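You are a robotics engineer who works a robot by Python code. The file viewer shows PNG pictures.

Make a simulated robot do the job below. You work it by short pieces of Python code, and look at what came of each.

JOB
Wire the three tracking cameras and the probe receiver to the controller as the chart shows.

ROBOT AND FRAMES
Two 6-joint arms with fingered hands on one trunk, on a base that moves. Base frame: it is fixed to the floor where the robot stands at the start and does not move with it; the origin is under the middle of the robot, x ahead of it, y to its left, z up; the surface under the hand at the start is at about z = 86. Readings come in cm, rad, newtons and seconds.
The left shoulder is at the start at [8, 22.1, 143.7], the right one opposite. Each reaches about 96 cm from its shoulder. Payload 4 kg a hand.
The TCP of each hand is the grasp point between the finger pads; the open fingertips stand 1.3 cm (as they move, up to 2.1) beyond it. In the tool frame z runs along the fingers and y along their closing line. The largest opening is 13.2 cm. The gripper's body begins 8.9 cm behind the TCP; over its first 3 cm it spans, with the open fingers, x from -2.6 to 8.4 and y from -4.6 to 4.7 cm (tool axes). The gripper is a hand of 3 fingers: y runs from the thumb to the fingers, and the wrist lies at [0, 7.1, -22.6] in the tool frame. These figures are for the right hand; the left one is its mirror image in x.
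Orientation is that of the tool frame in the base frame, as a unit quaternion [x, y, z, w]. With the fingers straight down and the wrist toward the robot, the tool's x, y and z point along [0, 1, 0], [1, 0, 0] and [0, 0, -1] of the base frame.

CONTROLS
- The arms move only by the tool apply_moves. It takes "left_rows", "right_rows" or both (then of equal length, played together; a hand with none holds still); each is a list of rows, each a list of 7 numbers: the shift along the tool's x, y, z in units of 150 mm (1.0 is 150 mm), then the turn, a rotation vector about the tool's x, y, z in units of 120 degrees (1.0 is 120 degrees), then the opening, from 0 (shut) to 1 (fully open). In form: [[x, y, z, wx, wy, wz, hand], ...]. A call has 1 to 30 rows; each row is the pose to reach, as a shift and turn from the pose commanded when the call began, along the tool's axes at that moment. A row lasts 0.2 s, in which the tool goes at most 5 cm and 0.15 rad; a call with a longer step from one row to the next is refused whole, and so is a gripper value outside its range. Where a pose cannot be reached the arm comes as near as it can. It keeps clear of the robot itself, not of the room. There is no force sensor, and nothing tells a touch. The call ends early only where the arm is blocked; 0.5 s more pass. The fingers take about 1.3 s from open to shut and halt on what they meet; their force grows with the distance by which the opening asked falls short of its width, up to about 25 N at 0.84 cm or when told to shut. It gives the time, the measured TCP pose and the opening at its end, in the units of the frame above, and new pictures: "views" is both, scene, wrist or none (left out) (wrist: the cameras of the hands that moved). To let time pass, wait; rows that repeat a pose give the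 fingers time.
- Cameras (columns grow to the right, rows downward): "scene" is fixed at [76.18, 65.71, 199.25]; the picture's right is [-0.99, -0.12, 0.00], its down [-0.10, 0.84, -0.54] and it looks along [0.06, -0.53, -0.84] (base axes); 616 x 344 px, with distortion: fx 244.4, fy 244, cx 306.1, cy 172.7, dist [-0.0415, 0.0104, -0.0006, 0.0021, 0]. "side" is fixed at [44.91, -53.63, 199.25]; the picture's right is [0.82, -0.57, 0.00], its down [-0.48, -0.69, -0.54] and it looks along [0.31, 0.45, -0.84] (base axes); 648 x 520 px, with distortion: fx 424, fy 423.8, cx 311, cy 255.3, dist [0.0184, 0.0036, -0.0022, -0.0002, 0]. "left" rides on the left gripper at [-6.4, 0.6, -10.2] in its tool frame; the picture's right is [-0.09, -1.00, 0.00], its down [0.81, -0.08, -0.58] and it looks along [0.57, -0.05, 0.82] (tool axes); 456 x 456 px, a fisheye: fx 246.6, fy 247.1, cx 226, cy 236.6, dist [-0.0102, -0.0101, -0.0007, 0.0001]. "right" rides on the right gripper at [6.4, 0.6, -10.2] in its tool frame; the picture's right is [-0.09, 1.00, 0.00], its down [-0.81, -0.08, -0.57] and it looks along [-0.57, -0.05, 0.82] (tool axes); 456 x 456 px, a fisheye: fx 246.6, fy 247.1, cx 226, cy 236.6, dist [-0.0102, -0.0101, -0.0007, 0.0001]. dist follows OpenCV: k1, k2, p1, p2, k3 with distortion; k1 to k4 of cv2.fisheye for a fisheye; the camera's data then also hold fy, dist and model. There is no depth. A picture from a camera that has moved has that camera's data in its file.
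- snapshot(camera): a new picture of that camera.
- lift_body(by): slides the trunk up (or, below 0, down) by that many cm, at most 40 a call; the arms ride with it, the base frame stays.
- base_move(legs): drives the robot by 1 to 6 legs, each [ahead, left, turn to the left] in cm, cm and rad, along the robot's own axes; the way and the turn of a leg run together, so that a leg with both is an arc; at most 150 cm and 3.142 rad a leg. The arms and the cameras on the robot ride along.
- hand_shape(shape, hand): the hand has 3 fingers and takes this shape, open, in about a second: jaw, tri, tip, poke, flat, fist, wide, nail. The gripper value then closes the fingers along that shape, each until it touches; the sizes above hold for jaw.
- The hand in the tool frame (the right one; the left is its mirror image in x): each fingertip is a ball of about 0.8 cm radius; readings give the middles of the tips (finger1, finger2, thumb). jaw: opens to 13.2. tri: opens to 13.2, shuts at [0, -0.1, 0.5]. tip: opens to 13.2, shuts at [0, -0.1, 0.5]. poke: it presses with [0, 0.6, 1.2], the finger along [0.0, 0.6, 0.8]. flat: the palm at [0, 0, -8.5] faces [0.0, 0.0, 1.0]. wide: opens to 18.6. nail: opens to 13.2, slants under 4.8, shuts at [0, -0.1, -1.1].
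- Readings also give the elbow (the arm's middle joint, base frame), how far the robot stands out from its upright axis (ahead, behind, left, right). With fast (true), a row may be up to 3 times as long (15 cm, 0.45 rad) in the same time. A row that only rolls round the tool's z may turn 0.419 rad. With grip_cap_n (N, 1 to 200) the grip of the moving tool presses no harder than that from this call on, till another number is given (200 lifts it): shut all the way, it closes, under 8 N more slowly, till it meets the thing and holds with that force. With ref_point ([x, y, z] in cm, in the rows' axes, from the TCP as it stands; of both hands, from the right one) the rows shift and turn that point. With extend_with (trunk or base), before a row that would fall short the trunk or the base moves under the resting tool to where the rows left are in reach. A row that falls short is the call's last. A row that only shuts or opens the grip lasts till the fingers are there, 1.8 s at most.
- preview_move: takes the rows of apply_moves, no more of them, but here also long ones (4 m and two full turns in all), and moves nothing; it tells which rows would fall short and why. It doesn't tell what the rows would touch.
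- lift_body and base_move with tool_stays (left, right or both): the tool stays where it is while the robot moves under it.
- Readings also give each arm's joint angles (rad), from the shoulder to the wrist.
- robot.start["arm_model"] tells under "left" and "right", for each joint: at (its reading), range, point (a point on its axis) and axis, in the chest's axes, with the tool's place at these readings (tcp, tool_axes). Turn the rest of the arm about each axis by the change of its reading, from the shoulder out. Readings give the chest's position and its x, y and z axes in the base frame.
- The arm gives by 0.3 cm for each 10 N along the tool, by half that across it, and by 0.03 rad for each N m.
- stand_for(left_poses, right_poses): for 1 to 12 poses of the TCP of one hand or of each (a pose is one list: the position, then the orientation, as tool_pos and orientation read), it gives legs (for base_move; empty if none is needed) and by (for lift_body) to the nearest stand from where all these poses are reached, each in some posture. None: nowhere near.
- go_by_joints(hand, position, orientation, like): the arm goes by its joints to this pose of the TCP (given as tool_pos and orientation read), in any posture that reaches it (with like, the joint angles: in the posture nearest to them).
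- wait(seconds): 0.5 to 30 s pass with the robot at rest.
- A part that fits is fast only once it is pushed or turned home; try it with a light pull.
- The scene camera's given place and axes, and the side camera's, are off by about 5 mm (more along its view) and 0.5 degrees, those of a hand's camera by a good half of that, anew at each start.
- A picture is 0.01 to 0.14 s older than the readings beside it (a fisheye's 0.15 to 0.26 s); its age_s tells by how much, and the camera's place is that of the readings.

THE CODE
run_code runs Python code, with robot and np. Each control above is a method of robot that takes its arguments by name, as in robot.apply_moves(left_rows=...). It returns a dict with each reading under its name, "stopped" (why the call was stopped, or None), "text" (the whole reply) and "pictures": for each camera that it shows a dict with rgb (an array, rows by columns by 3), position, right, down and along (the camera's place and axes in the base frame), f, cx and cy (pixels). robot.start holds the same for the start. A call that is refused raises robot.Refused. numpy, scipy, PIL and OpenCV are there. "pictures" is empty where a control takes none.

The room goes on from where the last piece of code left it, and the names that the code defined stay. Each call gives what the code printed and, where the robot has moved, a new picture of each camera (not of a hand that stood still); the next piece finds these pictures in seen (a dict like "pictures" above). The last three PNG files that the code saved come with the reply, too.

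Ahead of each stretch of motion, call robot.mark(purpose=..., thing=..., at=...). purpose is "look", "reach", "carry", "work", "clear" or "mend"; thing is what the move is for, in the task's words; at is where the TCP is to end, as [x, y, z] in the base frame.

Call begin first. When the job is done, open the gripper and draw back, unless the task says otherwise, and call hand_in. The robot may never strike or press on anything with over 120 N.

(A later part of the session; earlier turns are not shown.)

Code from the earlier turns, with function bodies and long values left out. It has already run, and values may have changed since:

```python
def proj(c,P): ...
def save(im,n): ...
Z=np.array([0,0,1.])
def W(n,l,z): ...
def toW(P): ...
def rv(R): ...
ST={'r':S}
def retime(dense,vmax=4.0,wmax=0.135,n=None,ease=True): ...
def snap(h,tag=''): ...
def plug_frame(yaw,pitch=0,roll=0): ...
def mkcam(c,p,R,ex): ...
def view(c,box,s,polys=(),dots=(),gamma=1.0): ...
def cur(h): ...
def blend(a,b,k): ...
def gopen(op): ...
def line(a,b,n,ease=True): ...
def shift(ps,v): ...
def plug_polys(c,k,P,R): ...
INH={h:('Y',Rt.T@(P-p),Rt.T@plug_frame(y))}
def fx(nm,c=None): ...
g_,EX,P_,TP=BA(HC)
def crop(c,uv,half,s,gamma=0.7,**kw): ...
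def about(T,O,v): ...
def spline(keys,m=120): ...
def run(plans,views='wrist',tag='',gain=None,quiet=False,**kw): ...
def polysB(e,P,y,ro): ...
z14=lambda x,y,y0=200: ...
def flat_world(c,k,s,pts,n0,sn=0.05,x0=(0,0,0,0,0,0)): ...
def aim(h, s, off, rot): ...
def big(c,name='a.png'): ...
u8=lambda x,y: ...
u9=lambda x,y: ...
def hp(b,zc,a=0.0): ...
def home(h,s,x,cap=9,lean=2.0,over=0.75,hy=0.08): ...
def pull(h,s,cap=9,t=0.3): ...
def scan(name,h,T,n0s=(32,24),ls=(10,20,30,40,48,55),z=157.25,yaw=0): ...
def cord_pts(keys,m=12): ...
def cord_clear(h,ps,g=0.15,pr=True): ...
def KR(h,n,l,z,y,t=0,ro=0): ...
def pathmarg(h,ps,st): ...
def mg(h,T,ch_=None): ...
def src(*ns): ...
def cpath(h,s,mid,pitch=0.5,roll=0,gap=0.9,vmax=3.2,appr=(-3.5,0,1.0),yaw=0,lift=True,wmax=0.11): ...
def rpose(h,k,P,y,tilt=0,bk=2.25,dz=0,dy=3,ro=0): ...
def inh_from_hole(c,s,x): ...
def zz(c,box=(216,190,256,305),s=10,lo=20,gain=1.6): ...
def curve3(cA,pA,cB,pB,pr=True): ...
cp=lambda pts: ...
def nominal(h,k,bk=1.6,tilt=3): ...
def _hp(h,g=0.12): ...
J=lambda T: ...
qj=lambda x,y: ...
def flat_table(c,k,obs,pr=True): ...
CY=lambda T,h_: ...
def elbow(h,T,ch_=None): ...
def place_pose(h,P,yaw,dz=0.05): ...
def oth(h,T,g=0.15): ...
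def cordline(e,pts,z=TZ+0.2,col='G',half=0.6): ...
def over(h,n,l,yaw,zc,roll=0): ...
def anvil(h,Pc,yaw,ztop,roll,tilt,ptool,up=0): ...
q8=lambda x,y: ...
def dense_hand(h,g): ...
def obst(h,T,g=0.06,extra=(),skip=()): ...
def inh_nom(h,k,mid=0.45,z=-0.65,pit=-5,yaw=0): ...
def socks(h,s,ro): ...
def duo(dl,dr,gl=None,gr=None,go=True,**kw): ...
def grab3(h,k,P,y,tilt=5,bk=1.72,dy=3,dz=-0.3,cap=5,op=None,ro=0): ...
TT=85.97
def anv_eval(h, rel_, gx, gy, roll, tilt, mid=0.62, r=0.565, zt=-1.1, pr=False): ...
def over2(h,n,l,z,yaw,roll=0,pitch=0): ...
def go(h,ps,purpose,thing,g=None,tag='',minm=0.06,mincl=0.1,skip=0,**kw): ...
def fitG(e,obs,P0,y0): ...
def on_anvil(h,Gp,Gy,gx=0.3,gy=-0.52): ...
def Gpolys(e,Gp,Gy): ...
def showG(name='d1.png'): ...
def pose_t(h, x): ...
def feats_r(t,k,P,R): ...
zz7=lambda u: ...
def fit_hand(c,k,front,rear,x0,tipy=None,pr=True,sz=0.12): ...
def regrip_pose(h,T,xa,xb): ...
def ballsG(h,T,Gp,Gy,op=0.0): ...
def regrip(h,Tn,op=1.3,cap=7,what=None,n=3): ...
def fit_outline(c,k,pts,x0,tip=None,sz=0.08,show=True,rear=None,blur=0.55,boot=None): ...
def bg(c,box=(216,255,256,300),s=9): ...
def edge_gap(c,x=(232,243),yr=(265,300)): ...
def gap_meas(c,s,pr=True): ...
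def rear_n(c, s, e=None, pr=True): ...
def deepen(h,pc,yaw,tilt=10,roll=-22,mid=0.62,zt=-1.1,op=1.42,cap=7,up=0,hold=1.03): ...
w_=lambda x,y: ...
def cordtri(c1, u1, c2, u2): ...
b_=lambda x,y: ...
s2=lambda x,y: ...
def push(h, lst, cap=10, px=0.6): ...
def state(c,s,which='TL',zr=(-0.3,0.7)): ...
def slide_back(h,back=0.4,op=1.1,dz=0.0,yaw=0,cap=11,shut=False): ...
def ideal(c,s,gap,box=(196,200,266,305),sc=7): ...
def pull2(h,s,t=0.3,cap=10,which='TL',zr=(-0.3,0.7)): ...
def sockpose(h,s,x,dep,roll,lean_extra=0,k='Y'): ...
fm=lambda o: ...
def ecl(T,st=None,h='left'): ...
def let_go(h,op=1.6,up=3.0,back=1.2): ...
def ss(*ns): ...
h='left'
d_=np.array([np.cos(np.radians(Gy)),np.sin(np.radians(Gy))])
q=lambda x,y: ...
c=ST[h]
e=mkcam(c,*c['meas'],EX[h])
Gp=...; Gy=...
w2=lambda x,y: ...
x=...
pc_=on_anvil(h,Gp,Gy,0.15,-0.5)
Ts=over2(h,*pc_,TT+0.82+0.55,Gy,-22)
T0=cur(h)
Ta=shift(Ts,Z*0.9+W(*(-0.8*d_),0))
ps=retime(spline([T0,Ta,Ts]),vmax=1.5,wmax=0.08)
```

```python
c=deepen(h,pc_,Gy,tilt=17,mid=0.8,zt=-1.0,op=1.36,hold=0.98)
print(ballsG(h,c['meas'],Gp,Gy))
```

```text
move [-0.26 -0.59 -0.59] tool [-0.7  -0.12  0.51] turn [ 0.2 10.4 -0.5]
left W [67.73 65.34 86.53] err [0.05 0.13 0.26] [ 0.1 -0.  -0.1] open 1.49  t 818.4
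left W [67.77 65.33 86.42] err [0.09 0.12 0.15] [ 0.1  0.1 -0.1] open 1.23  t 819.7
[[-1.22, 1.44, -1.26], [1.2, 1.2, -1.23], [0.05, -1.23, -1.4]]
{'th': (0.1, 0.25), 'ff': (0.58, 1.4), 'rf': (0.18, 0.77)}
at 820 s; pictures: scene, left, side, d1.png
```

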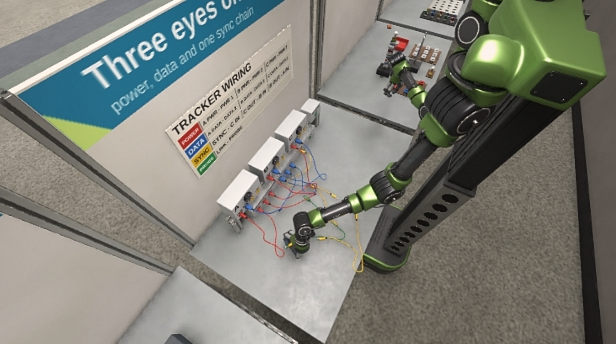

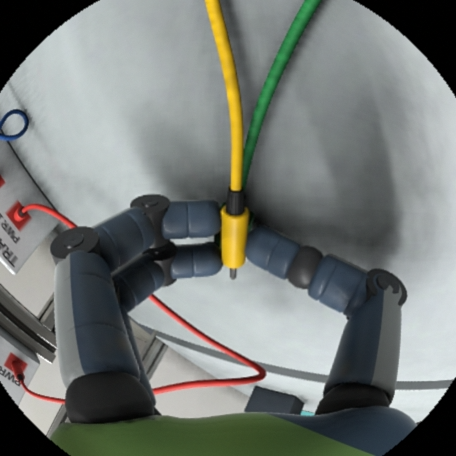

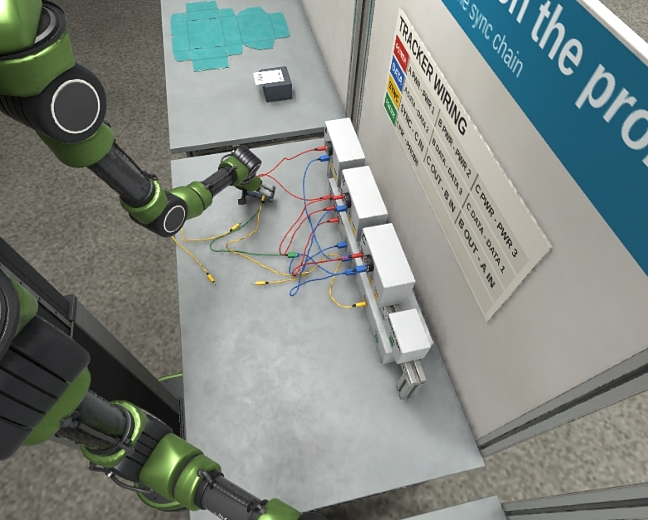

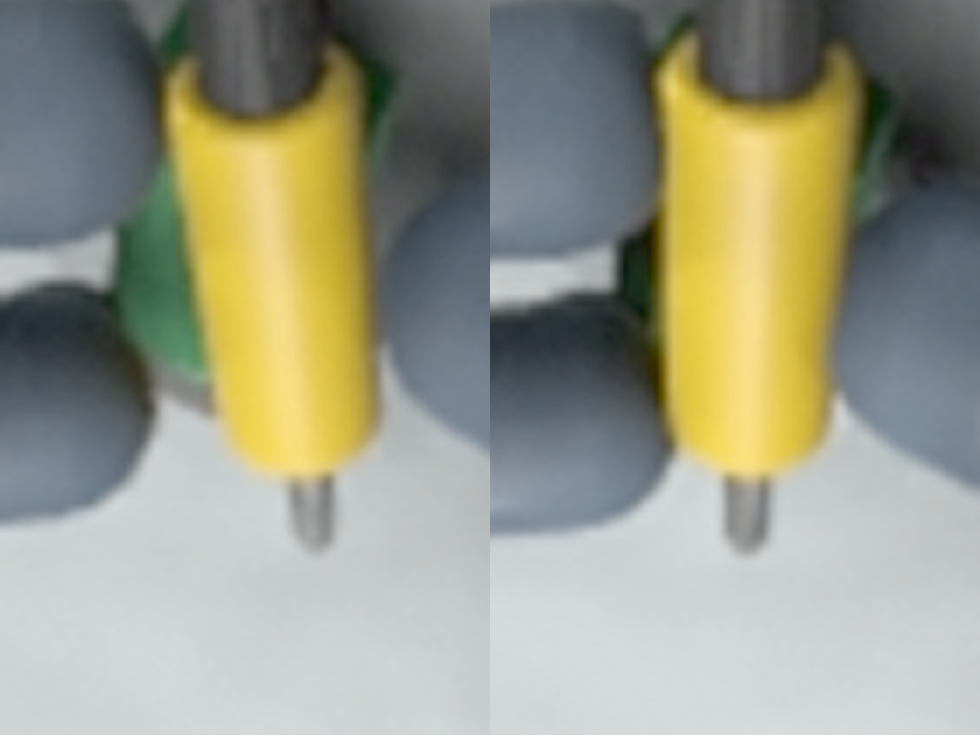

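```python
c=ST[h]
x=fit_outline(c,'Y',[(658,80),(663,290),(667,400),(745,478),(700,467),(800,466),(864,75),(853,200),(830,410)],[0.6,-0.05,-0.95,5,12],tip=(746,552),rear=(762,103),sz=0.1,blur=0.35)
print('plug centre z above table', (c['meas'][0]+c['meas'][1]@pose_t(h,x)[0])[2]-TT, 'pitch',np.degrees(np.arcsin((c['meas'][1]@pose_t(h,x)[1])[2,0])))
for dep in(0.3,1.2):
  for roll in(0,5):
    for le in (0,3):
        T=sockpose(h,'AIN',x,dep,roll,le); print(dep,roll,le,obst(h,T),ecl(T))
```

```text
in hand: mid -0.18 y 0.06 z -1.16 yaw 4.6 tilt 2.6 res [-0.8 -0.2  0.3  0.1 -0.   0.2 -0.8 -0.4  0.5 -0.2 -0.3  0.1 -0.3 -0.7
 -0.1]
plug centre z above table 1.4586528100328593 pitch 11.581892193638637
0.3 0 0 {'tip': 0.19, 'face': -0.12, 'lens': -0.49, 'ADATA': 0.09} (0.72, [26.0, 30.0])
0.3 0 3 {'tip': 0.18, 'face': 0.31, 'lens': -0.24, 'ADATA': 0.06} (0.75, [25.0, 30.0])
0.3 5 0 {'tip': 0.19, 'face': -0.03, 'lens': -0.38, 'ADATA': 0.37} (0.73, [26.0, 29.0])
0.3 5 3 {'tip': 0.18, 'face': 0.35, 'lens': -0.09, 'ADATA': 0.34} (0.77, [25.0, 29.0])
1.2 0 0 {'tip': -0.71, 'face': -0.85, 'lens': -1.28, 'ADATA': 0.09} (0.68, [27.0, 30.0])
1.2 0 3 {'tip': -0.72, 'face': -0.55, 'lens': -0.91, 'ADATA': 0.06} (0.72, [26.0, 30.0])
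1.2 5 0 {'tip': -0.71, 'face': -0.85, 'lens': -1.28, 'ADATA': 0.37} (0.69, [27.0, 29.0])
1.2 5 3 {'tip': -0.72, 'face': -0.55, 'lens': -0.91, 'ADATA': 0.34} (0.74, [26.0, 29.0])
at 820 s; pictures: d2.png
```

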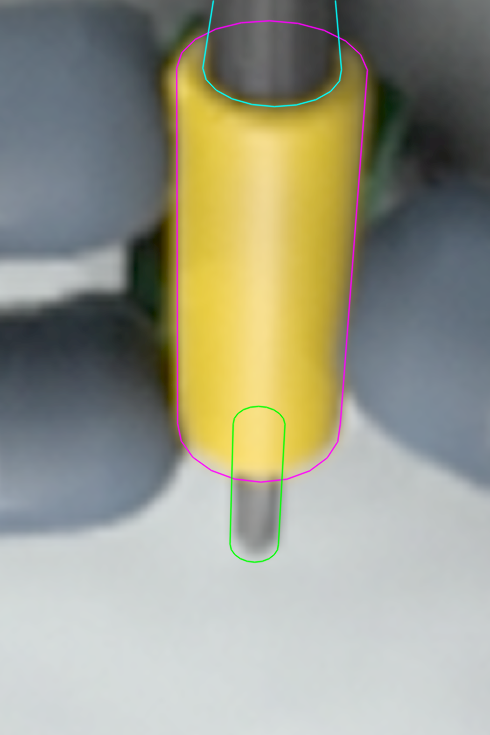

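```python
c=ST[h]; e=mkcam(c,*c['meas'],EX[h])
Pw=W(*pc_,TT+0.82+0.55)
box=(200,170,270,300)
save(np.hstack([view(c,box,7,gamma=0.5),view(c,box,7,gamma=0.5,polys=Gpolys(e,Gp,Gy)),view(c,box,7,gamma=0.5,polys=plug_polys(e,'Y',Pw,plug_frame(Gy)))]),'a.png')
P_,R_=pose_t(h,x); Pw2=c['meas'][0]+c['meas'][1]@P_; print(plug_frame(Gy).T@(Pw2-W(*Gp,TT)))
s_=snap('side'); print(proj(fx('side',s_),Pw)); save(crop(fx('side',s_),proj(fx('side',s_),Pw),40,10),'b.png')
```

```text
[-0.98750536  0.33188032  1.45865281]
[263.82042037 195.25894542]
crop origin 224 155 scale 10
at 820 s; pictures: a.png, b.png
```

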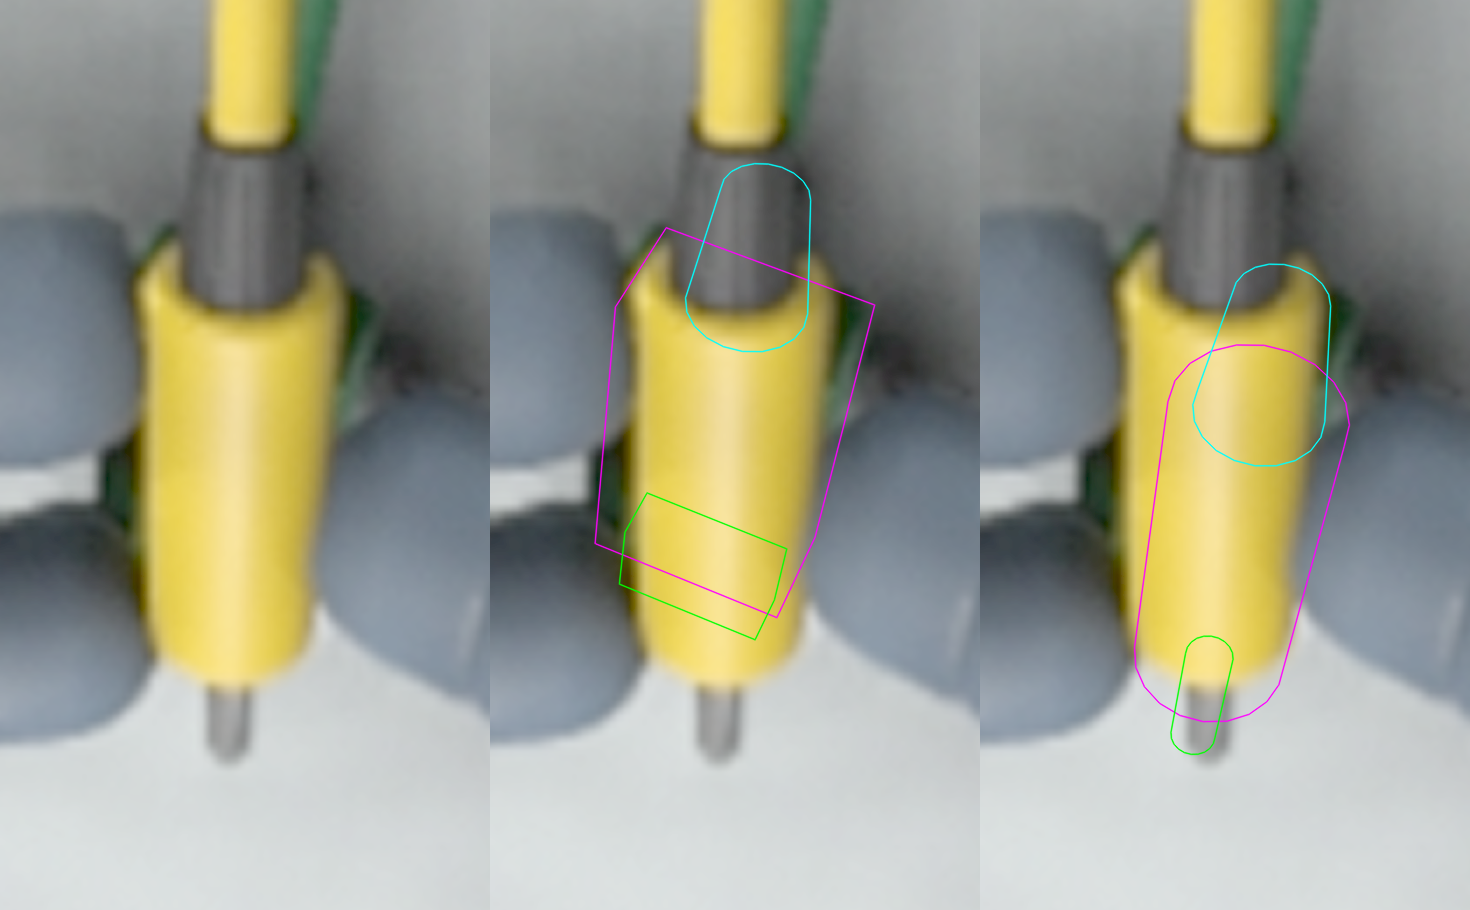

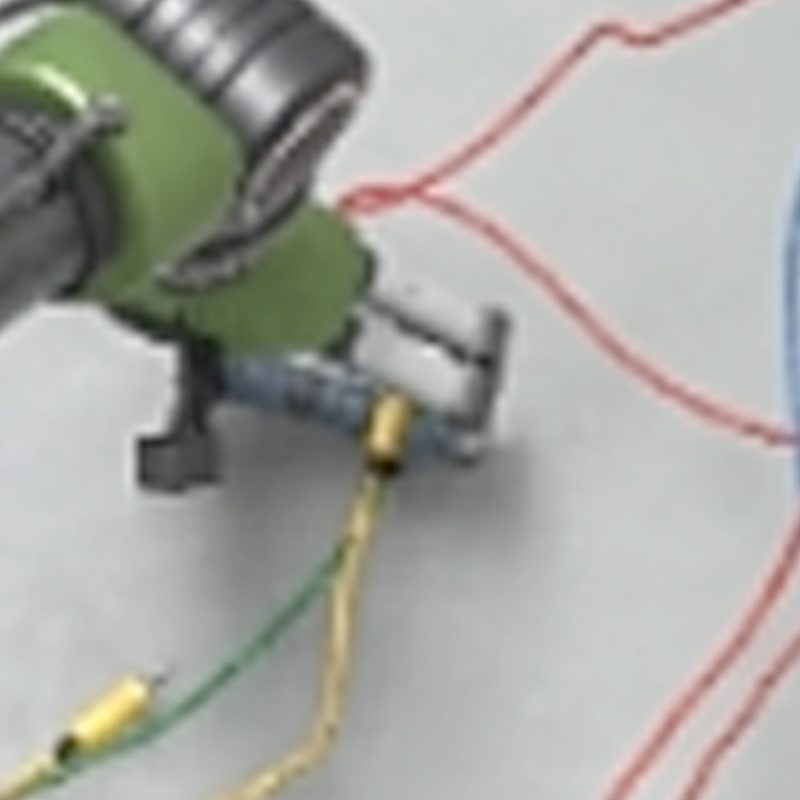

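```python
xh=x.copy(); INH[h]=('Y',*pose_t(h,xh))
pcA=on_anvil(h,Gp,Gy,-0.35,-0.42); pcB=on_anvil(h,Gp,Gy,-1.3,-0.42)
yy=Gy+3
Ts=over2(h,*pcA,TT+0.82+0.55+1.4*np.sin(np.radians(5)),yy,-22,5); Tov=over2(h,*pcB,TT+1.75,yy,-22,6)
print(ballsG(h,cur(h),Gp,Gy),ballsG(h,Tov,Gp,Gy),ballsG(h,Ts,Gp,Gy),sep='\n')
print(np.degrees(cur(h)[1].T@rv(Ts[1]@cur(h)[1].T)))
for xb in([0.8,-0.05,-1.0,4,13],[0.85,-0.05,-1.05,4,14],[0.9,-0.05,-1.0,0,13]):
    Tn=regrip_pose(h,Ts,xh,xb); print(xb,ballsG(h,Tn,Gp,Gy),ballsG(h,Tn,Gp,Gy,0.15))
    for roll in(3,6):
        T=sockpose(h,'AIN',xb,1.2,roll,0); print('  ',roll,obst(h,T),ecl(T))
```

```text
{'th': (0.07, 0.1), 'ff': (0.43, 1.25), 'rf': (0.18, 0.62)}
{'th': (0.31, 0.55), 'ff': (1.18, 1.54), 'rf': (0.32, 1.14)}
{'th': (0.17, 0.28), 'ff': (0.49, 1.26), 'rf': (0.08, 0.9)}
[-0.06118453 -8.66948088  3.6747394 ]
[0.8, -0.05, -1.0, 4, 13] {'th': (0.05, 0.19), 'ff': (0.53, 1.35), 'rf': (-0.12, 0.6)} {'th': (0.18, 0.14), 'ff': (0.58, 1.4), 'rf': (-0.03, 0.65)}
   3 {'tip': 0.29, 'face': 0.53, 'lens': 0.81, 'ADATA': 0.26} (0.84, [22.0, 29.0])
   6 {'tip': 0.29, 'face': 0.53, 'lens': 0.74, 'ADATA': 0.43} (0.86, [22.0, 28.0])
[0.85, -0.05, -1.05, 4, 14] {'th': (0.01, 0.12), 'ff': (0.47, 1.29), 'rf': (-0.18, 0.51)} {'th': (0.14, 0.07), 'ff': (0.53, 1.34), 'rf': (-0.08, 0.56)}
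   3 {'tip': 0.32, 'face': 0.58, 'lens': 0.93, 'ADATA': 0.19} (0.86, [22.0, 28.0])
   6 {'tip': 0.32, 'face': 0.58, 'lens': 0.86, 'ADATA': 0.36} (0.87, [22.0, 28.0])
[0.9, -0.05, -1.0, 0, 13] {'th': (-0.03, 0.16), 'ff': (0.51, 1.33), 'rf': (-0.04, 0.65)} {'th': (0.09, 0.1), 'ff': (0.57, 1.39), 'rf': (0.07, 0.71)}
   3 {'tip': 0.29, 'face': 0.41, 'lens': 1.01, 'ADATA': 0.23} (0.8, [23.0, 29.0])
   6 {'tip': 0.29, 'face': 0.41, 'lens': 1.08, 'ADATA': 0.39} (0.81, [22.0, 28.0])
at 820 s; pictures: none, as the robot has not moved
```

```python
xb=[0.8,-0.05,-1.0,3,13]
res=[]
for gx in(-0.3,0,0.15,0.3,0.5):
  for gy in(-0.42,-0.52):
    for ry in(-4,0,4):
      for ro in(-20,-23,-26):
        p_=on_anvil(h,Gp,Gy,gx,gy); pit=7
        # height: resting on rear edge of G or own rear rim
        xe=min(1.4,1.325-gx); Ts=over2(h,*p_,TT+0.82+0.55+xe*np.sin(np.radians(pit)),Gy+ry,ro,pit)
        Tn=regrip_pose(h,Ts,xh,xb); a=ballsG(h,Tn,Gp,Gy); b=ballsG(h,Tn,Gp,Gy,0.15)
        res.append((min(a['th'][0],a['rf'][0],b['th'][1]),gx,gy,ry,ro,a))
res.sort(key=lambda t:-t[0])
for t in res[:10]: print(t)
```

```text
(0.14, 0.3, -0.52, 4, -20, {'th': (0.14, 0.21), 'ff': (0.5, 1.32), 'rf': (0.15, 0.51)})
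(0.13, 0.5, -0.52, 4, -20, {'th': (0.13, 0.19), 'ff': (0.48, 1.3), 'rf': (0.13, 0.49)})
(0.12, 0, -0.52, 0, -23, {'th': (0.16, 0.18), 'ff': (0.6, 1.42), 'rf': (0.12, 0.61)})
(0.12, 0.15, -0.52, 4, -20, {'th': (0.14, 0.23), 'ff': (0.52, 1.34), 'rf': (0.12, 0.53)})
(0.11, 0, -0.42, -4, -23, {'th': (0.11, 0.18), 'ff': (0.6, 1.42), 'rf': (0.11, 0.61)})
(0.11, 0.15, -0.52, 0, -23, {'th': (0.16, 0.16), 'ff': (0.58, 1.4), 'rf': (0.12, 0.59)})
(0.11, 0.15, -0.52, 4, -23, {'th': (0.11, 0.16), 'ff': (0.58, 1.4), 'rf': (0.16, 0.59)})
(0.1, 0.15, -0.42, 0, -20, {'th': (0.1, 0.23), 'ff': (0.52, 1.34), 'rf': (0.14, 0.53)})
(0.09, 0.15, -0.42, -4, -23, {'th': (0.11, 0.16), 'ff': (0.58, 1.4), 'rf': (0.09, 0.59)})
(0.09, 0.3, -0.42, 0, -20, {'th': (0.09, 0.21), 'ff': (0.5, 1.32), 'rf': (0.12, 0.51)})
at 820 s; pictures: none, as the robot has not moved
```

```python
pcA=on_anvil(h,Gp,Gy,-0.1,-0.48); pcB=on_anvil(h,Gp,Gy,-1.5,-0.48); pit=6
Ts=over2(h,*pcA,TT+0.82+0.55+1.4*np.sin(np.radians(pit))-0.05,Gy,-23,pit); Tov=over2(h,*pcB,TT+1.85,Gy,-23,pit)
T0=cur(h)
ps=[shift(T0,Z*0.3),shift(blend(T0,Tov,0.45),Z*0.2),blend(T0,Tov,0.85),Tov,shift(blend(Tov,Ts,0.5),Z*0.1),shift(Ts,Z*0.12),Ts]
print([ballsG(h,p,Gp,Gy) for p in ps[::2]])
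r=go(h,ps,'mend','yellow sync plug back onto the middle of the step',tag='fw',mincl=-0.6,grip_cap_n=7)
showG()
```

```text
[{'th': (0.16, 0.4), 'ff': (0.73, 1.55), 'rf': (0.39, 0.92)}, {'th': (0.31, 0.55), 'ff': (1.09, 1.6), 'rf': (0.34, 1.16)}, {'th': (0.31, 0.53), 'ff': (0.91, 1.57), 'rf': (0.35, 1.17)}, {'th': (0.2, 0.24), 'ff': (0.46, 1.28), 'rf': (0.06, 0.88)}]
left {'n': 7, 'marg': np.float64(0.81), 'at': 5, 'jstep': np.float64(0.11), 'clear': (-0.1, 8, 12), 'cat': 6, 'other': np.float64(36.3), 'qend': [0.86, 0.22, 1.11, -0.34, -1.19, -1.37]}
preview: every row is in reach
left W [68.31 66.26 86.53] err [0.1  0.12 0.15] [0.2 0.1 0. ] open 1.09  t 821.6
at 822 s; pictures: scene, left, side, d1.png
```

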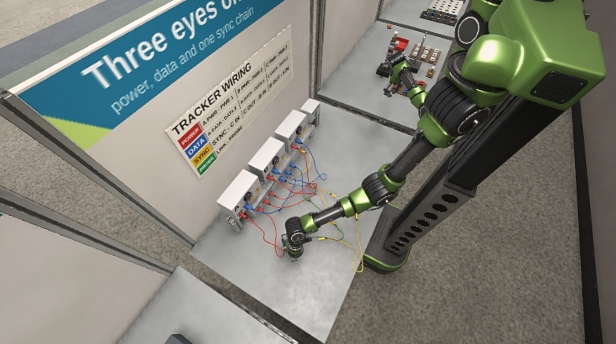

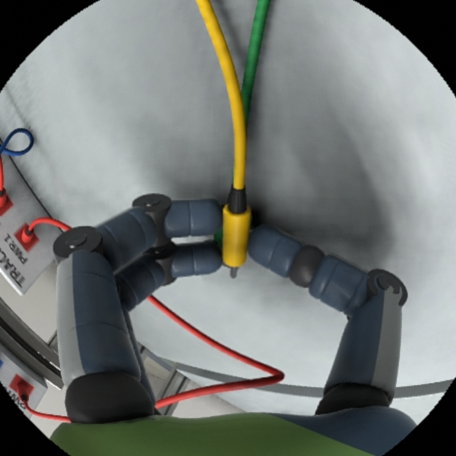

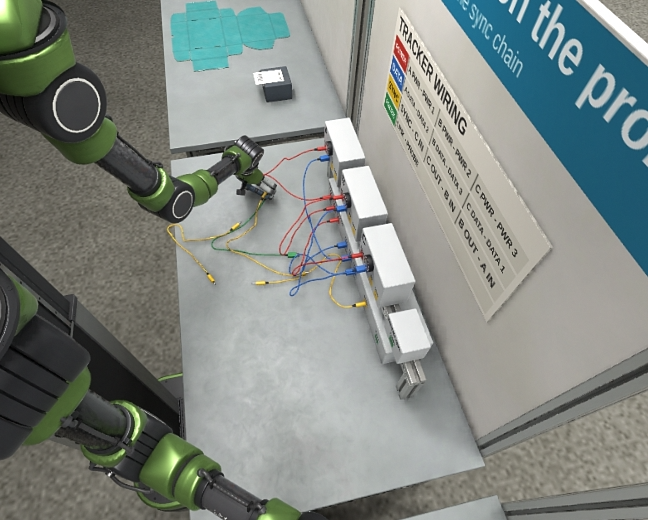

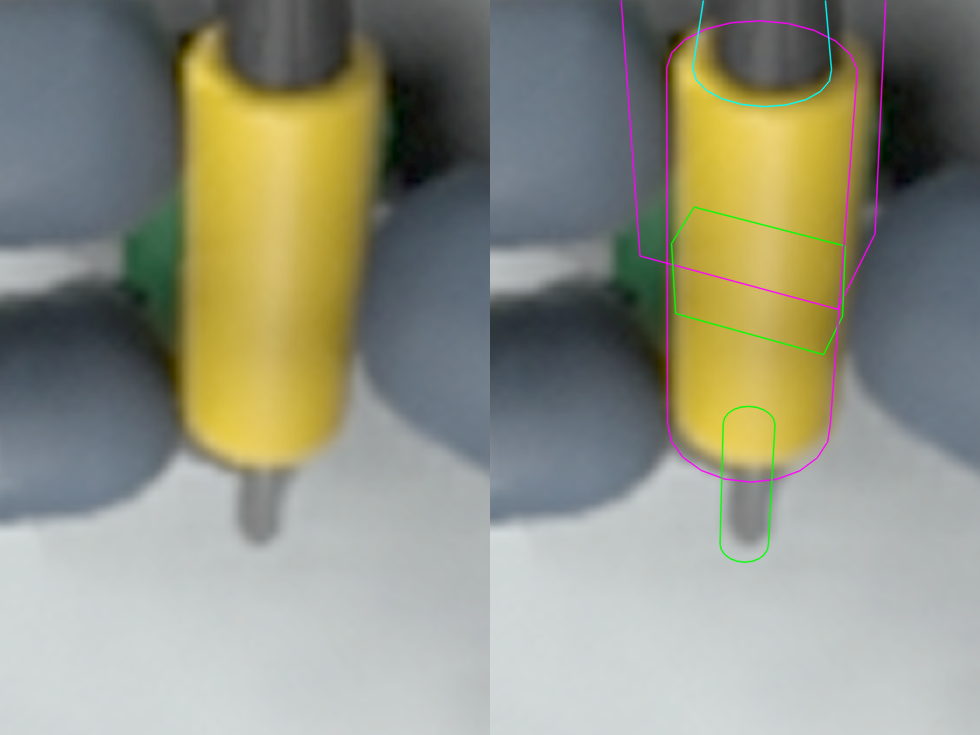

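```python
c=ST[h]; e=mkcam(c,*c['meas'],EX[h]); box=(200,170,270,300)
d_=np.array([np.cos(np.radians(Gy)),np.sin(np.radians(Gy))])
save(np.hstack([view(c,box,7,gamma=0.4),view(c,box,7,gamma=0.4,polys=Gpolys(e,Gp+1.0*d_,Gy))]),'a.png')
s_=snap('side'); Pw=W(*pcA,TT+1.4); save(crop(fx('side',s_),proj(fx('side',s_),Pw),25,16),'b.png')
s_=snap('scene'); save(crop(fx('scene',s_),proj(fx('scene',s_),Pw),20,20),'c.png')
```

```text
crop origin 239 170 scale 16
crop origin 268 226 scale 20
at 822 s; pictures: a.png, b.png, c.png
```

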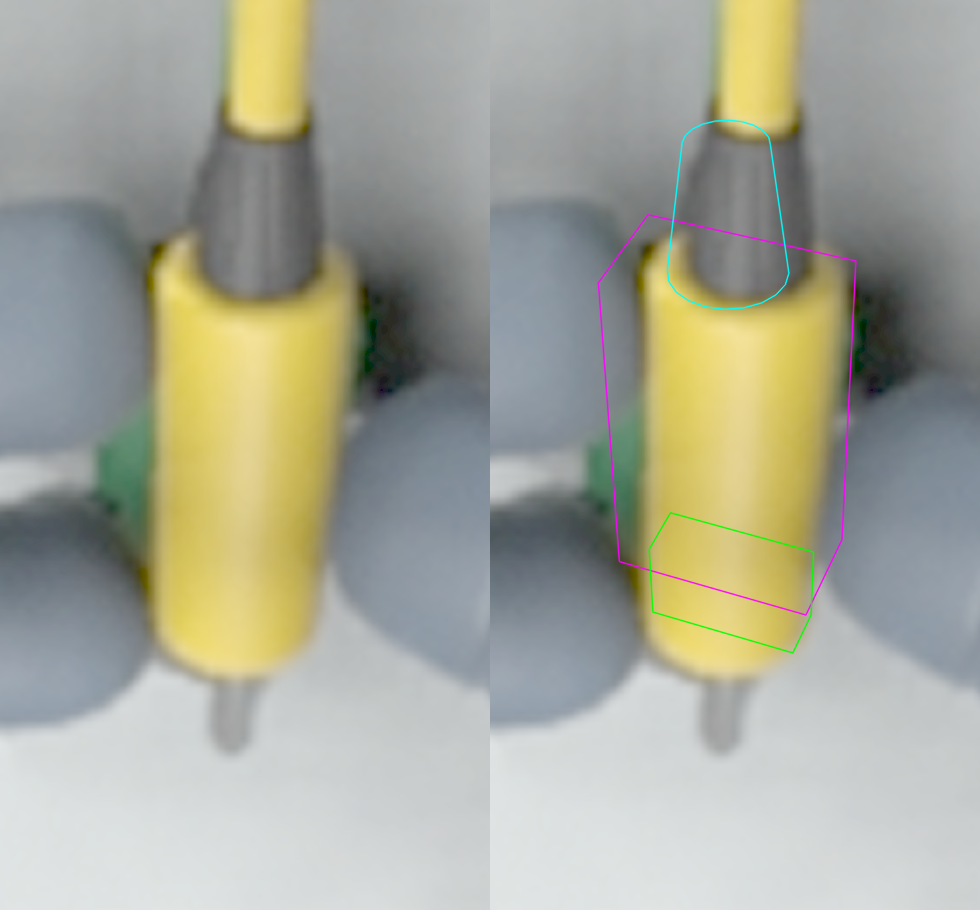

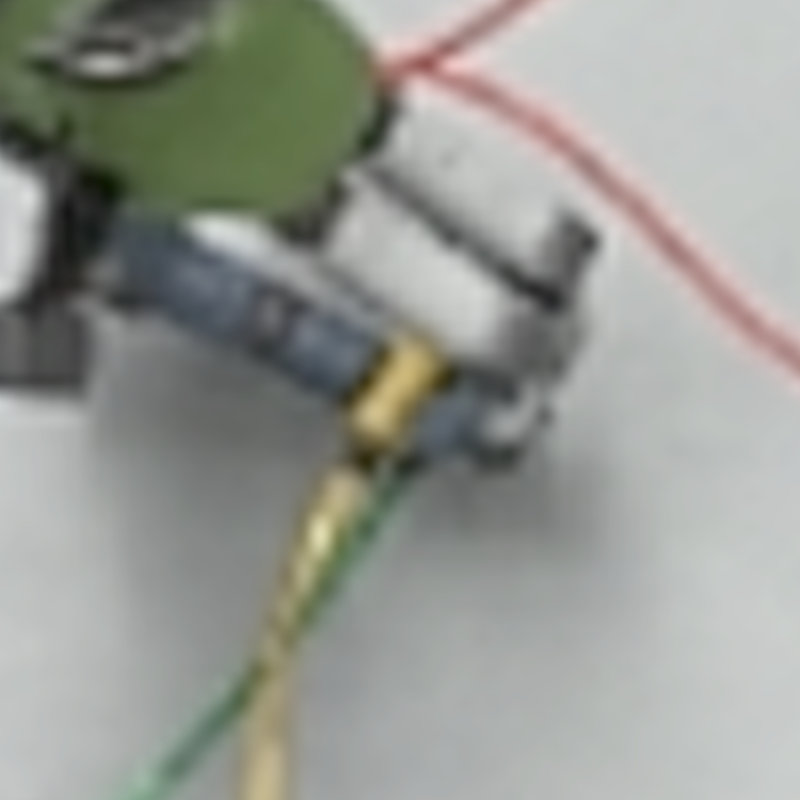

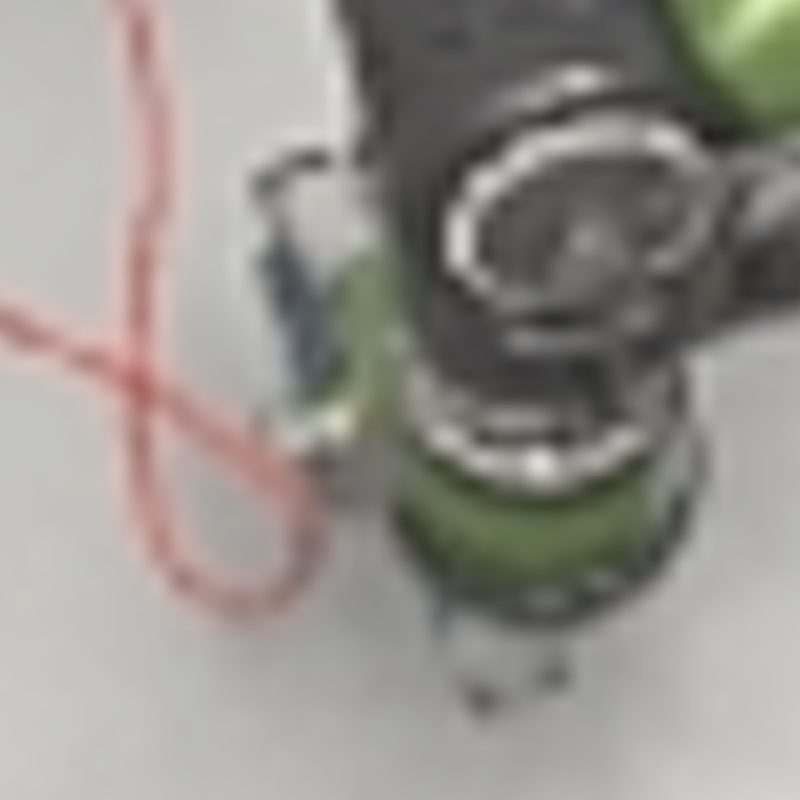

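```python
T0=cur(h); Gp=Gp+1.3*d_
robot.mark(purpose='mend',thing='let the yellow sync plug settle on the step',at=T0[0].tolist())
c0=ST[h]; r=run({h:([T0,T0],gopen(1.5))},tag='loose',gain=0,grip_cap_n=7); c=ST[h]; e=mkcam(c,*c['meas'],EX[h])
print(r['left_fingertips'])
save(np.hstack([view(c0,(196,200,266,305),7,gamma=0.5),view(c,(196,200,266,305),7,gamma=0.5),view(c,(196,200,266,305),7,gamma=0.5,polys=Gpolys(e,Gp,Gy))]),'d1.png')
```

```text
left W [68.27 66.19 86.39] err [0.06 0.05 0.  ] [ 0.1  0.3 -0. ] open 1.56  t 823.1
[[-1.2, 1.63, -1.07], [1.21, 1.46, -1.05], [0.01, -1.51, -1.29]]
at 824 s; pictures: scene, left, side, d1.png
```

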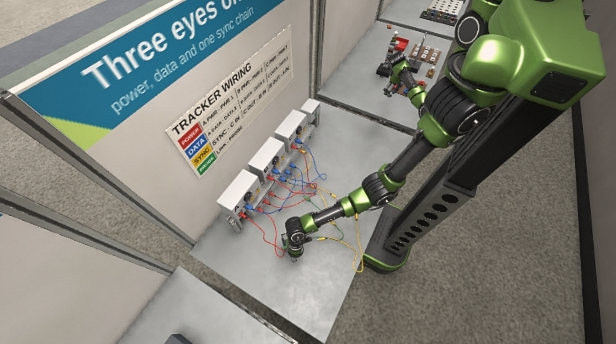

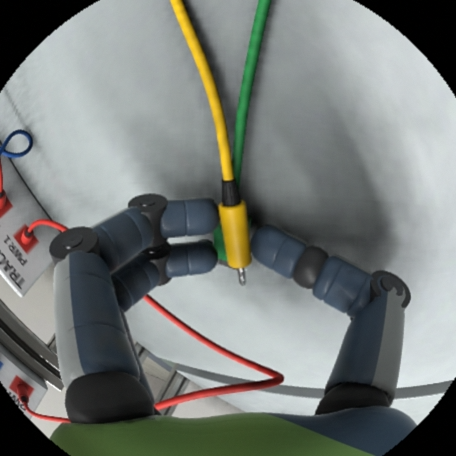

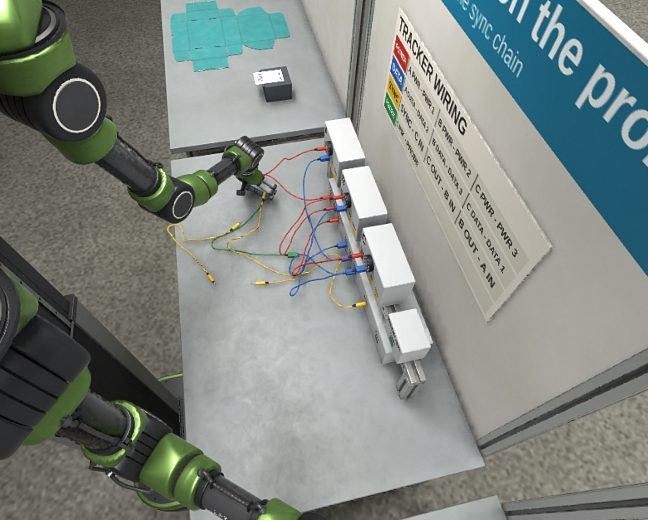

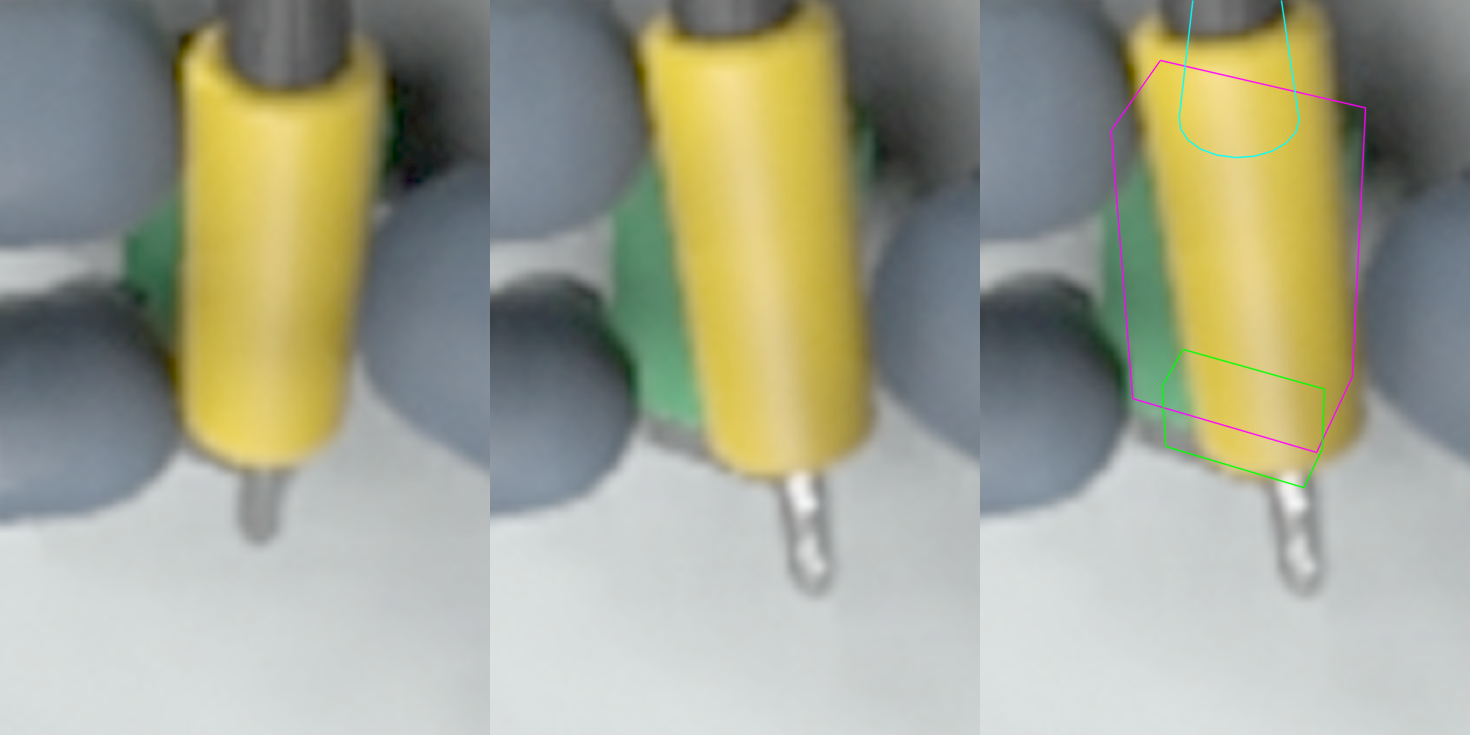

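```python
x=fit_outline(c,'Y',[(641,35),(672,230),(708,440),(760,478),(850,455),(838,20),(858,240),(874,410)],[-0.3,0,-1.1,15,-10],tip=(817,597),rear=(725,38),sz=0.15,blur=0.35)
P_,R_=pose_t(h,x); Pw=c['meas'][0]+c['meas'][1]@P_; Rw=c['meas'][1]@R_; u=plug_frame(Gy).T@Rw[:,0]
print('in G frame',(plug_frame(Gy).T@(Pw-W(*Gp,TT))).round(2),'yaw',np.degrees(np.arctan2(u[1],u[0])),'pitch',np.degrees(np.arcsin(u[2])))
print('rear end',(plug_frame(Gy).T@(Pw-1.4*Rw[:,0]-W(*Gp,TT))).round(2),'boot end',(plug_frame(Gy).T@(Pw-2.5*Rw[:,0]-W(*Gp,TT))).round(2))
s_=snap('side'); save(crop(fx('side',s_),proj(fx('side',s_),Pw),45,10),'b.png')
```

```text
in hand: mid -0.36 y 0.01 z -1.16 yaw 13.5 tilt -14.3 res [-0.4 -0.1  0.3 -0.1  0.7 -0.8  0.   0.6 -0.7 -0.4  0.3 -0.6 -0.1 -0.1]
in G frame [-1.29  0.51  1.42] yaw 15.237219577375107 pitch 17.78988258023659
rear end [-2.58  0.16  0.99] boot end [-3.59 -0.11  0.65]
crop origin 219 150 scale 10
at 824 s; pictures: d2.png, b.png
```

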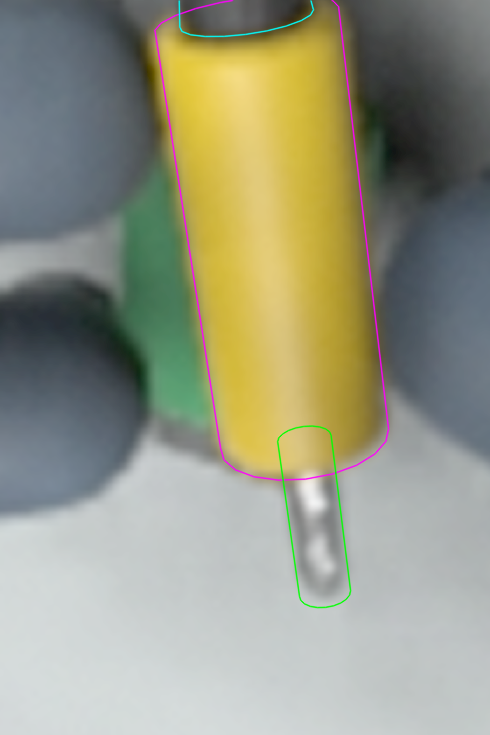

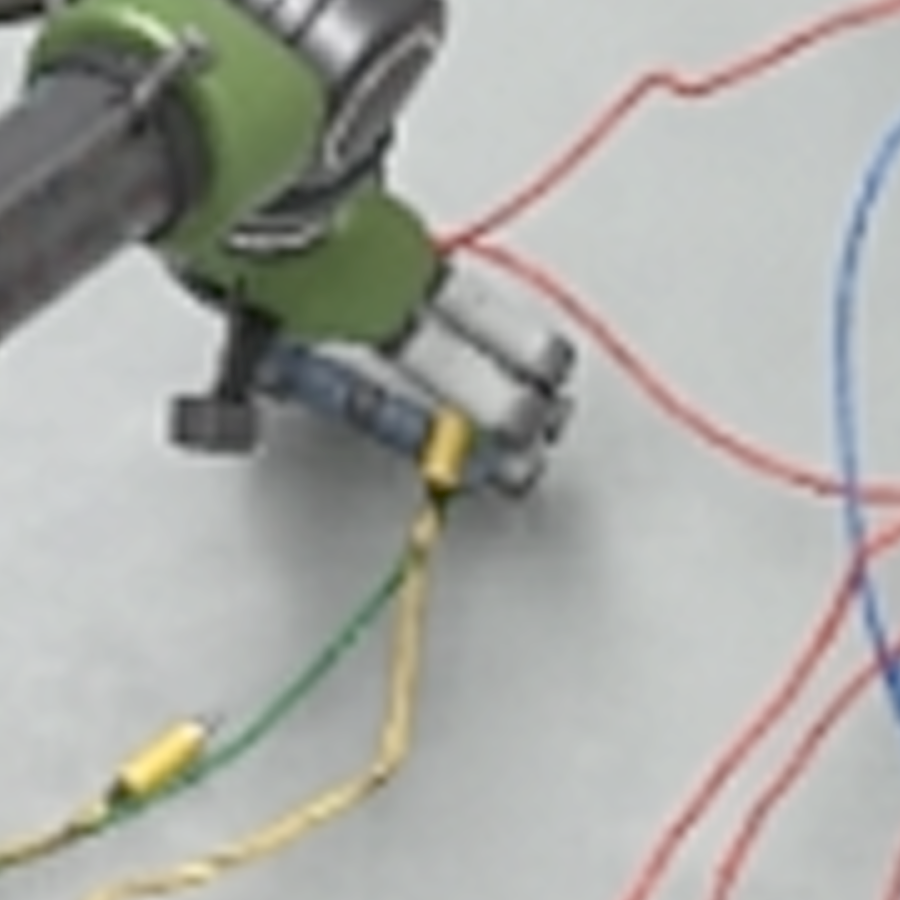

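```python
xh=x.copy(); Tm=c['meas']; Gp=Gp+0.15*d_
for xb in([0.75,-0.03,-0.95,4,10],[0.75,-0.03,-0.95,4,6],[0.75,-0.03,-0.9,8,6],[0.6,-0.03,-0.9,10,6]):
  for dro in(0,6,12):
    Tn=regrip_pose(h,Tm,xh,xb); Tn=about(Tn,Pw,Rw[:,0]*dro); print(xb,dro,ballsG(h,Tn,Gp,Gy),ballsG(h,Tn,Gp,Gy,0.2)['th'],ecl(Tn))
  T=sockpose(h,'AIN',xb,1.2,4,0); print('     ',obst(h,T))
```

```text
[0.75, -0.03, -0.95, 4, 10] 0 {'th': (0.45, -0.0), 'ff': (0.59, 1.41), 'rf': (0.36, 0.28)} (0.59, -0.08) (0.82, [11.0, 25.0])
[0.75, -0.03, -0.95, 4, 10] 6 {'th': (0.51, 0.13), 'ff': (0.48, 1.3), 'rf': (0.31, 0.17)} (0.65, 0.07) (0.79, [12.0, 26.0])
[0.75, -0.03, -0.95, 4, 10] 12 {'th': (0.57, 0.26), 'ff': (0.36, 1.18), 'rf': (0.25, 0.05)} (0.71, 0.23) (0.74, [13.0, 26.0])
      {'tip': 0.24, 'face': 0.45, 'lens': 0.49, 'ADATA': 0.4}
[0.75, -0.03, -0.95, 4, 6] 0 {'th': (0.47, 0.05), 'ff': (0.57, 1.39), 'rf': (0.42, 0.4)} (0.6, -0.03) (0.82, [11.0, 26.0])
[0.75, -0.03, -0.95, 4, 6] 6 {'th': (0.53, 0.18), 'ff': (0.46, 1.28), 'rf': (0.36, 0.29)} (0.67, 0.12) (0.79, [12.0, 26.0])
[0.75, -0.03, -0.95, 4, 6] 12 {'th': (0.59, 0.31), 'ff': (0.35, 1.17), 'rf': (0.31, 0.18)} (0.73, 0.28) (0.73, [14.0, 27.0])
      {'tip': 0.23, 'face': 0.39, 'lens': 0.1, 'ADATA': 0.43}
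[0.75, -0.03, -0.9, 8, 6] 0 {'th': (0.49, 0.11), 'ff': (0.59, 1.41), 'rf': (0.37, 0.35)} (0.63, 0.04) (0.83, [11.0, 25.0])
[0.75, -0.03, -0.9, 8, 6] 6 {'th': (0.56, 0.25), 'ff': (0.48, 1.3), 'rf': (0.32, 0.26)} (0.69, 0.2) (0.8, [12.0, 26.0])
[0.75, -0.03, -0.9, 8, 6] 12 {'th': (0.62, 0.39), 'ff': (0.36, 1.18), 'rf': (0.27, 0.16)} (0.75, 0.35) (0.75, [13.0, 27.0])
      {'tip': 0.32, 'face': 0.47, 'lens': -0.16, 'ADATA': 0.46}
[0.6, -0.03, -0.9, 10, 6] 0 {'th': (0.43, 0.19), 'ff': (0.64, 1.46), 'rf': (0.28, 0.38)} (0.57, 0.12) (0.83, [11.0, 25.0])
[0.6, -0.03, -0.9, 10, 6] 6 {'th': (0.5, 0.33), 'ff': (0.53, 1.35), 'rf': (0.23, 0.29)} (0.64, 0.28) (0.8, [12.0, 26.0])
[0.6, -0.03, -0.9, 10, 6] 12 {'th': (0.56, 0.47), 'ff': (0.41, 1.23), 'rf': (0.18, 0.2)} (0.7, 0.44) (0.75, [13.0, 27.0])
      {'tip': 0.22, 'face': 0.2, 'lens': -0.45, 'ADATA': 0.48}
at 824 s; pictures: none, as the robot has not moved
```

```python
xb=[0.78,-0.03,-0.97,3,10]
Tn=about(regrip_pose(h,Tm,xh,xb),Pw,Rw[:,0]*6)
Ti=about(regrip_pose(h,Tm,xh,[-0.25,0.0,-1.0,2,-4]),Pw,Rw[:,0]*3)
T0=cur(h); ps=line(T0,Ti,3,False)+line(Ti,Tn,4,False)
print([ballsG(h,p,Gp,Gy,0.2) for p in ps[::2]])
r=go(h,ps,'reach','deeper grip on the yellow sync plug',g=gopen(1.5),tag='re',mincl=-0.8,grip_cap_n=7,gain=0)
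c=ST[h]; e=mkcam(c,*c['meas'],EX[h])
save(np.hstack([view(c,(196,200,266,305),7,gamma=0.5),view(c,(196,200,266,305),7,gamma=0.5,polys=Gpolys(e,Gp,Gy)+plug_polys(e,'Y',Pw,Rw))]),'d1.png')
```

```text
[{'th': (0.42, 0.24), 'ff': (0.6, 1.42), 'rf': (0.49, 0.96)}, {'th': (0.5, 0.36), 'ff': (0.75, 1.57), 'rf': (0.53, 0.97)}, {'th': (0.48, 0.21), 'ff': (0.64, 1.46), 'rf': (0.45, 0.6)}, {'th': (0.65, 0.03), 'ff': (0.51, 1.33), 'rf': (0.5, 0.21)}]
left {'n': 7, 'marg': np.float64(0.75), 'at': 2, 'jstep': np.float64(0.11), 'clear': (-0.3, 8, 12), 'cat': 6, 'other': np.float64(34.0), 'qend': [0.71, 0.05, 1.24, -0.63, -1.16, -0.7]}
preview: every row is in reach
left W [68.   65.73 86.36] err [0.15 0.06 0.14] [0.1 0.1 0.2] open 1.54  t 825.6
at 826 s; pictures: scene, left, side, d1.png
```

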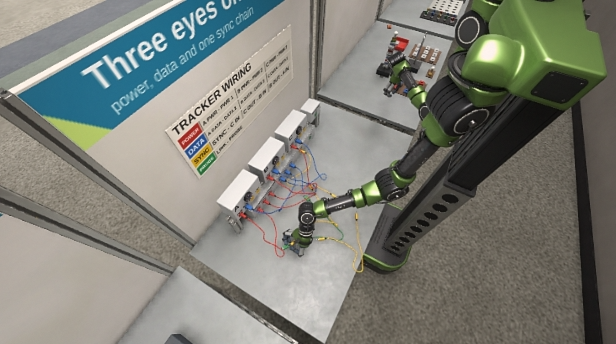

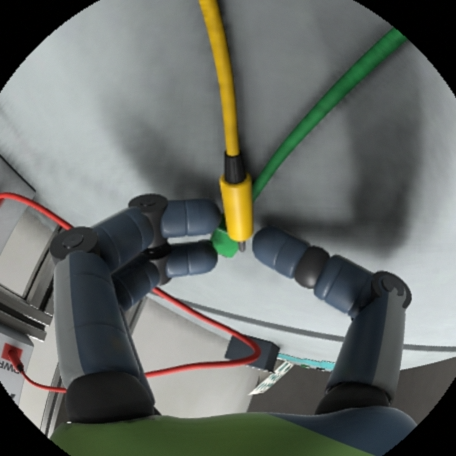

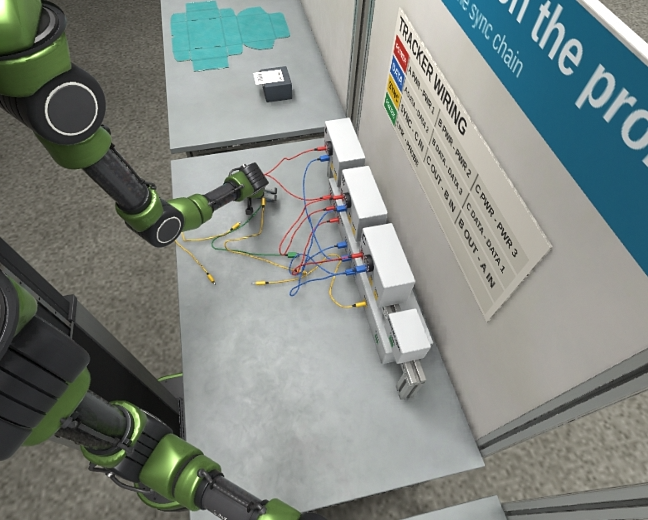

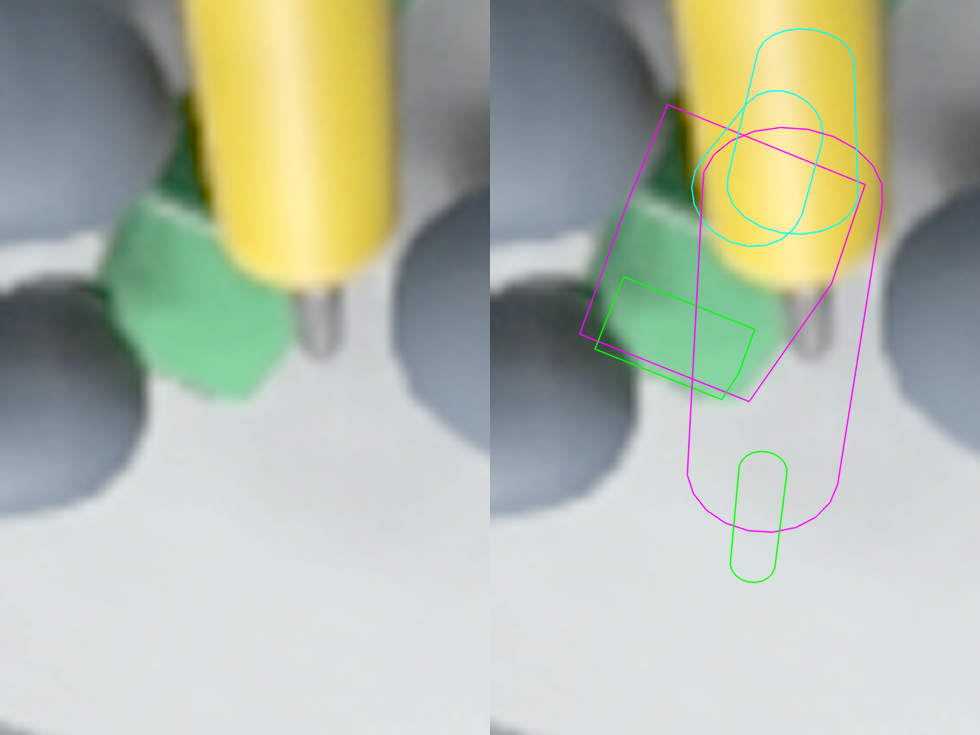

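```python
save(view(c,(196,140,286,270),7,gamma=0.5),'a.png')
s_=snap('side'); save(crop(fx('side',s_),proj(fx('side',s_),Pw),45,10),'b.png')
```

```text
crop origin 219 150 scale 10
at 826 s; pictures: a.png, b.png
```

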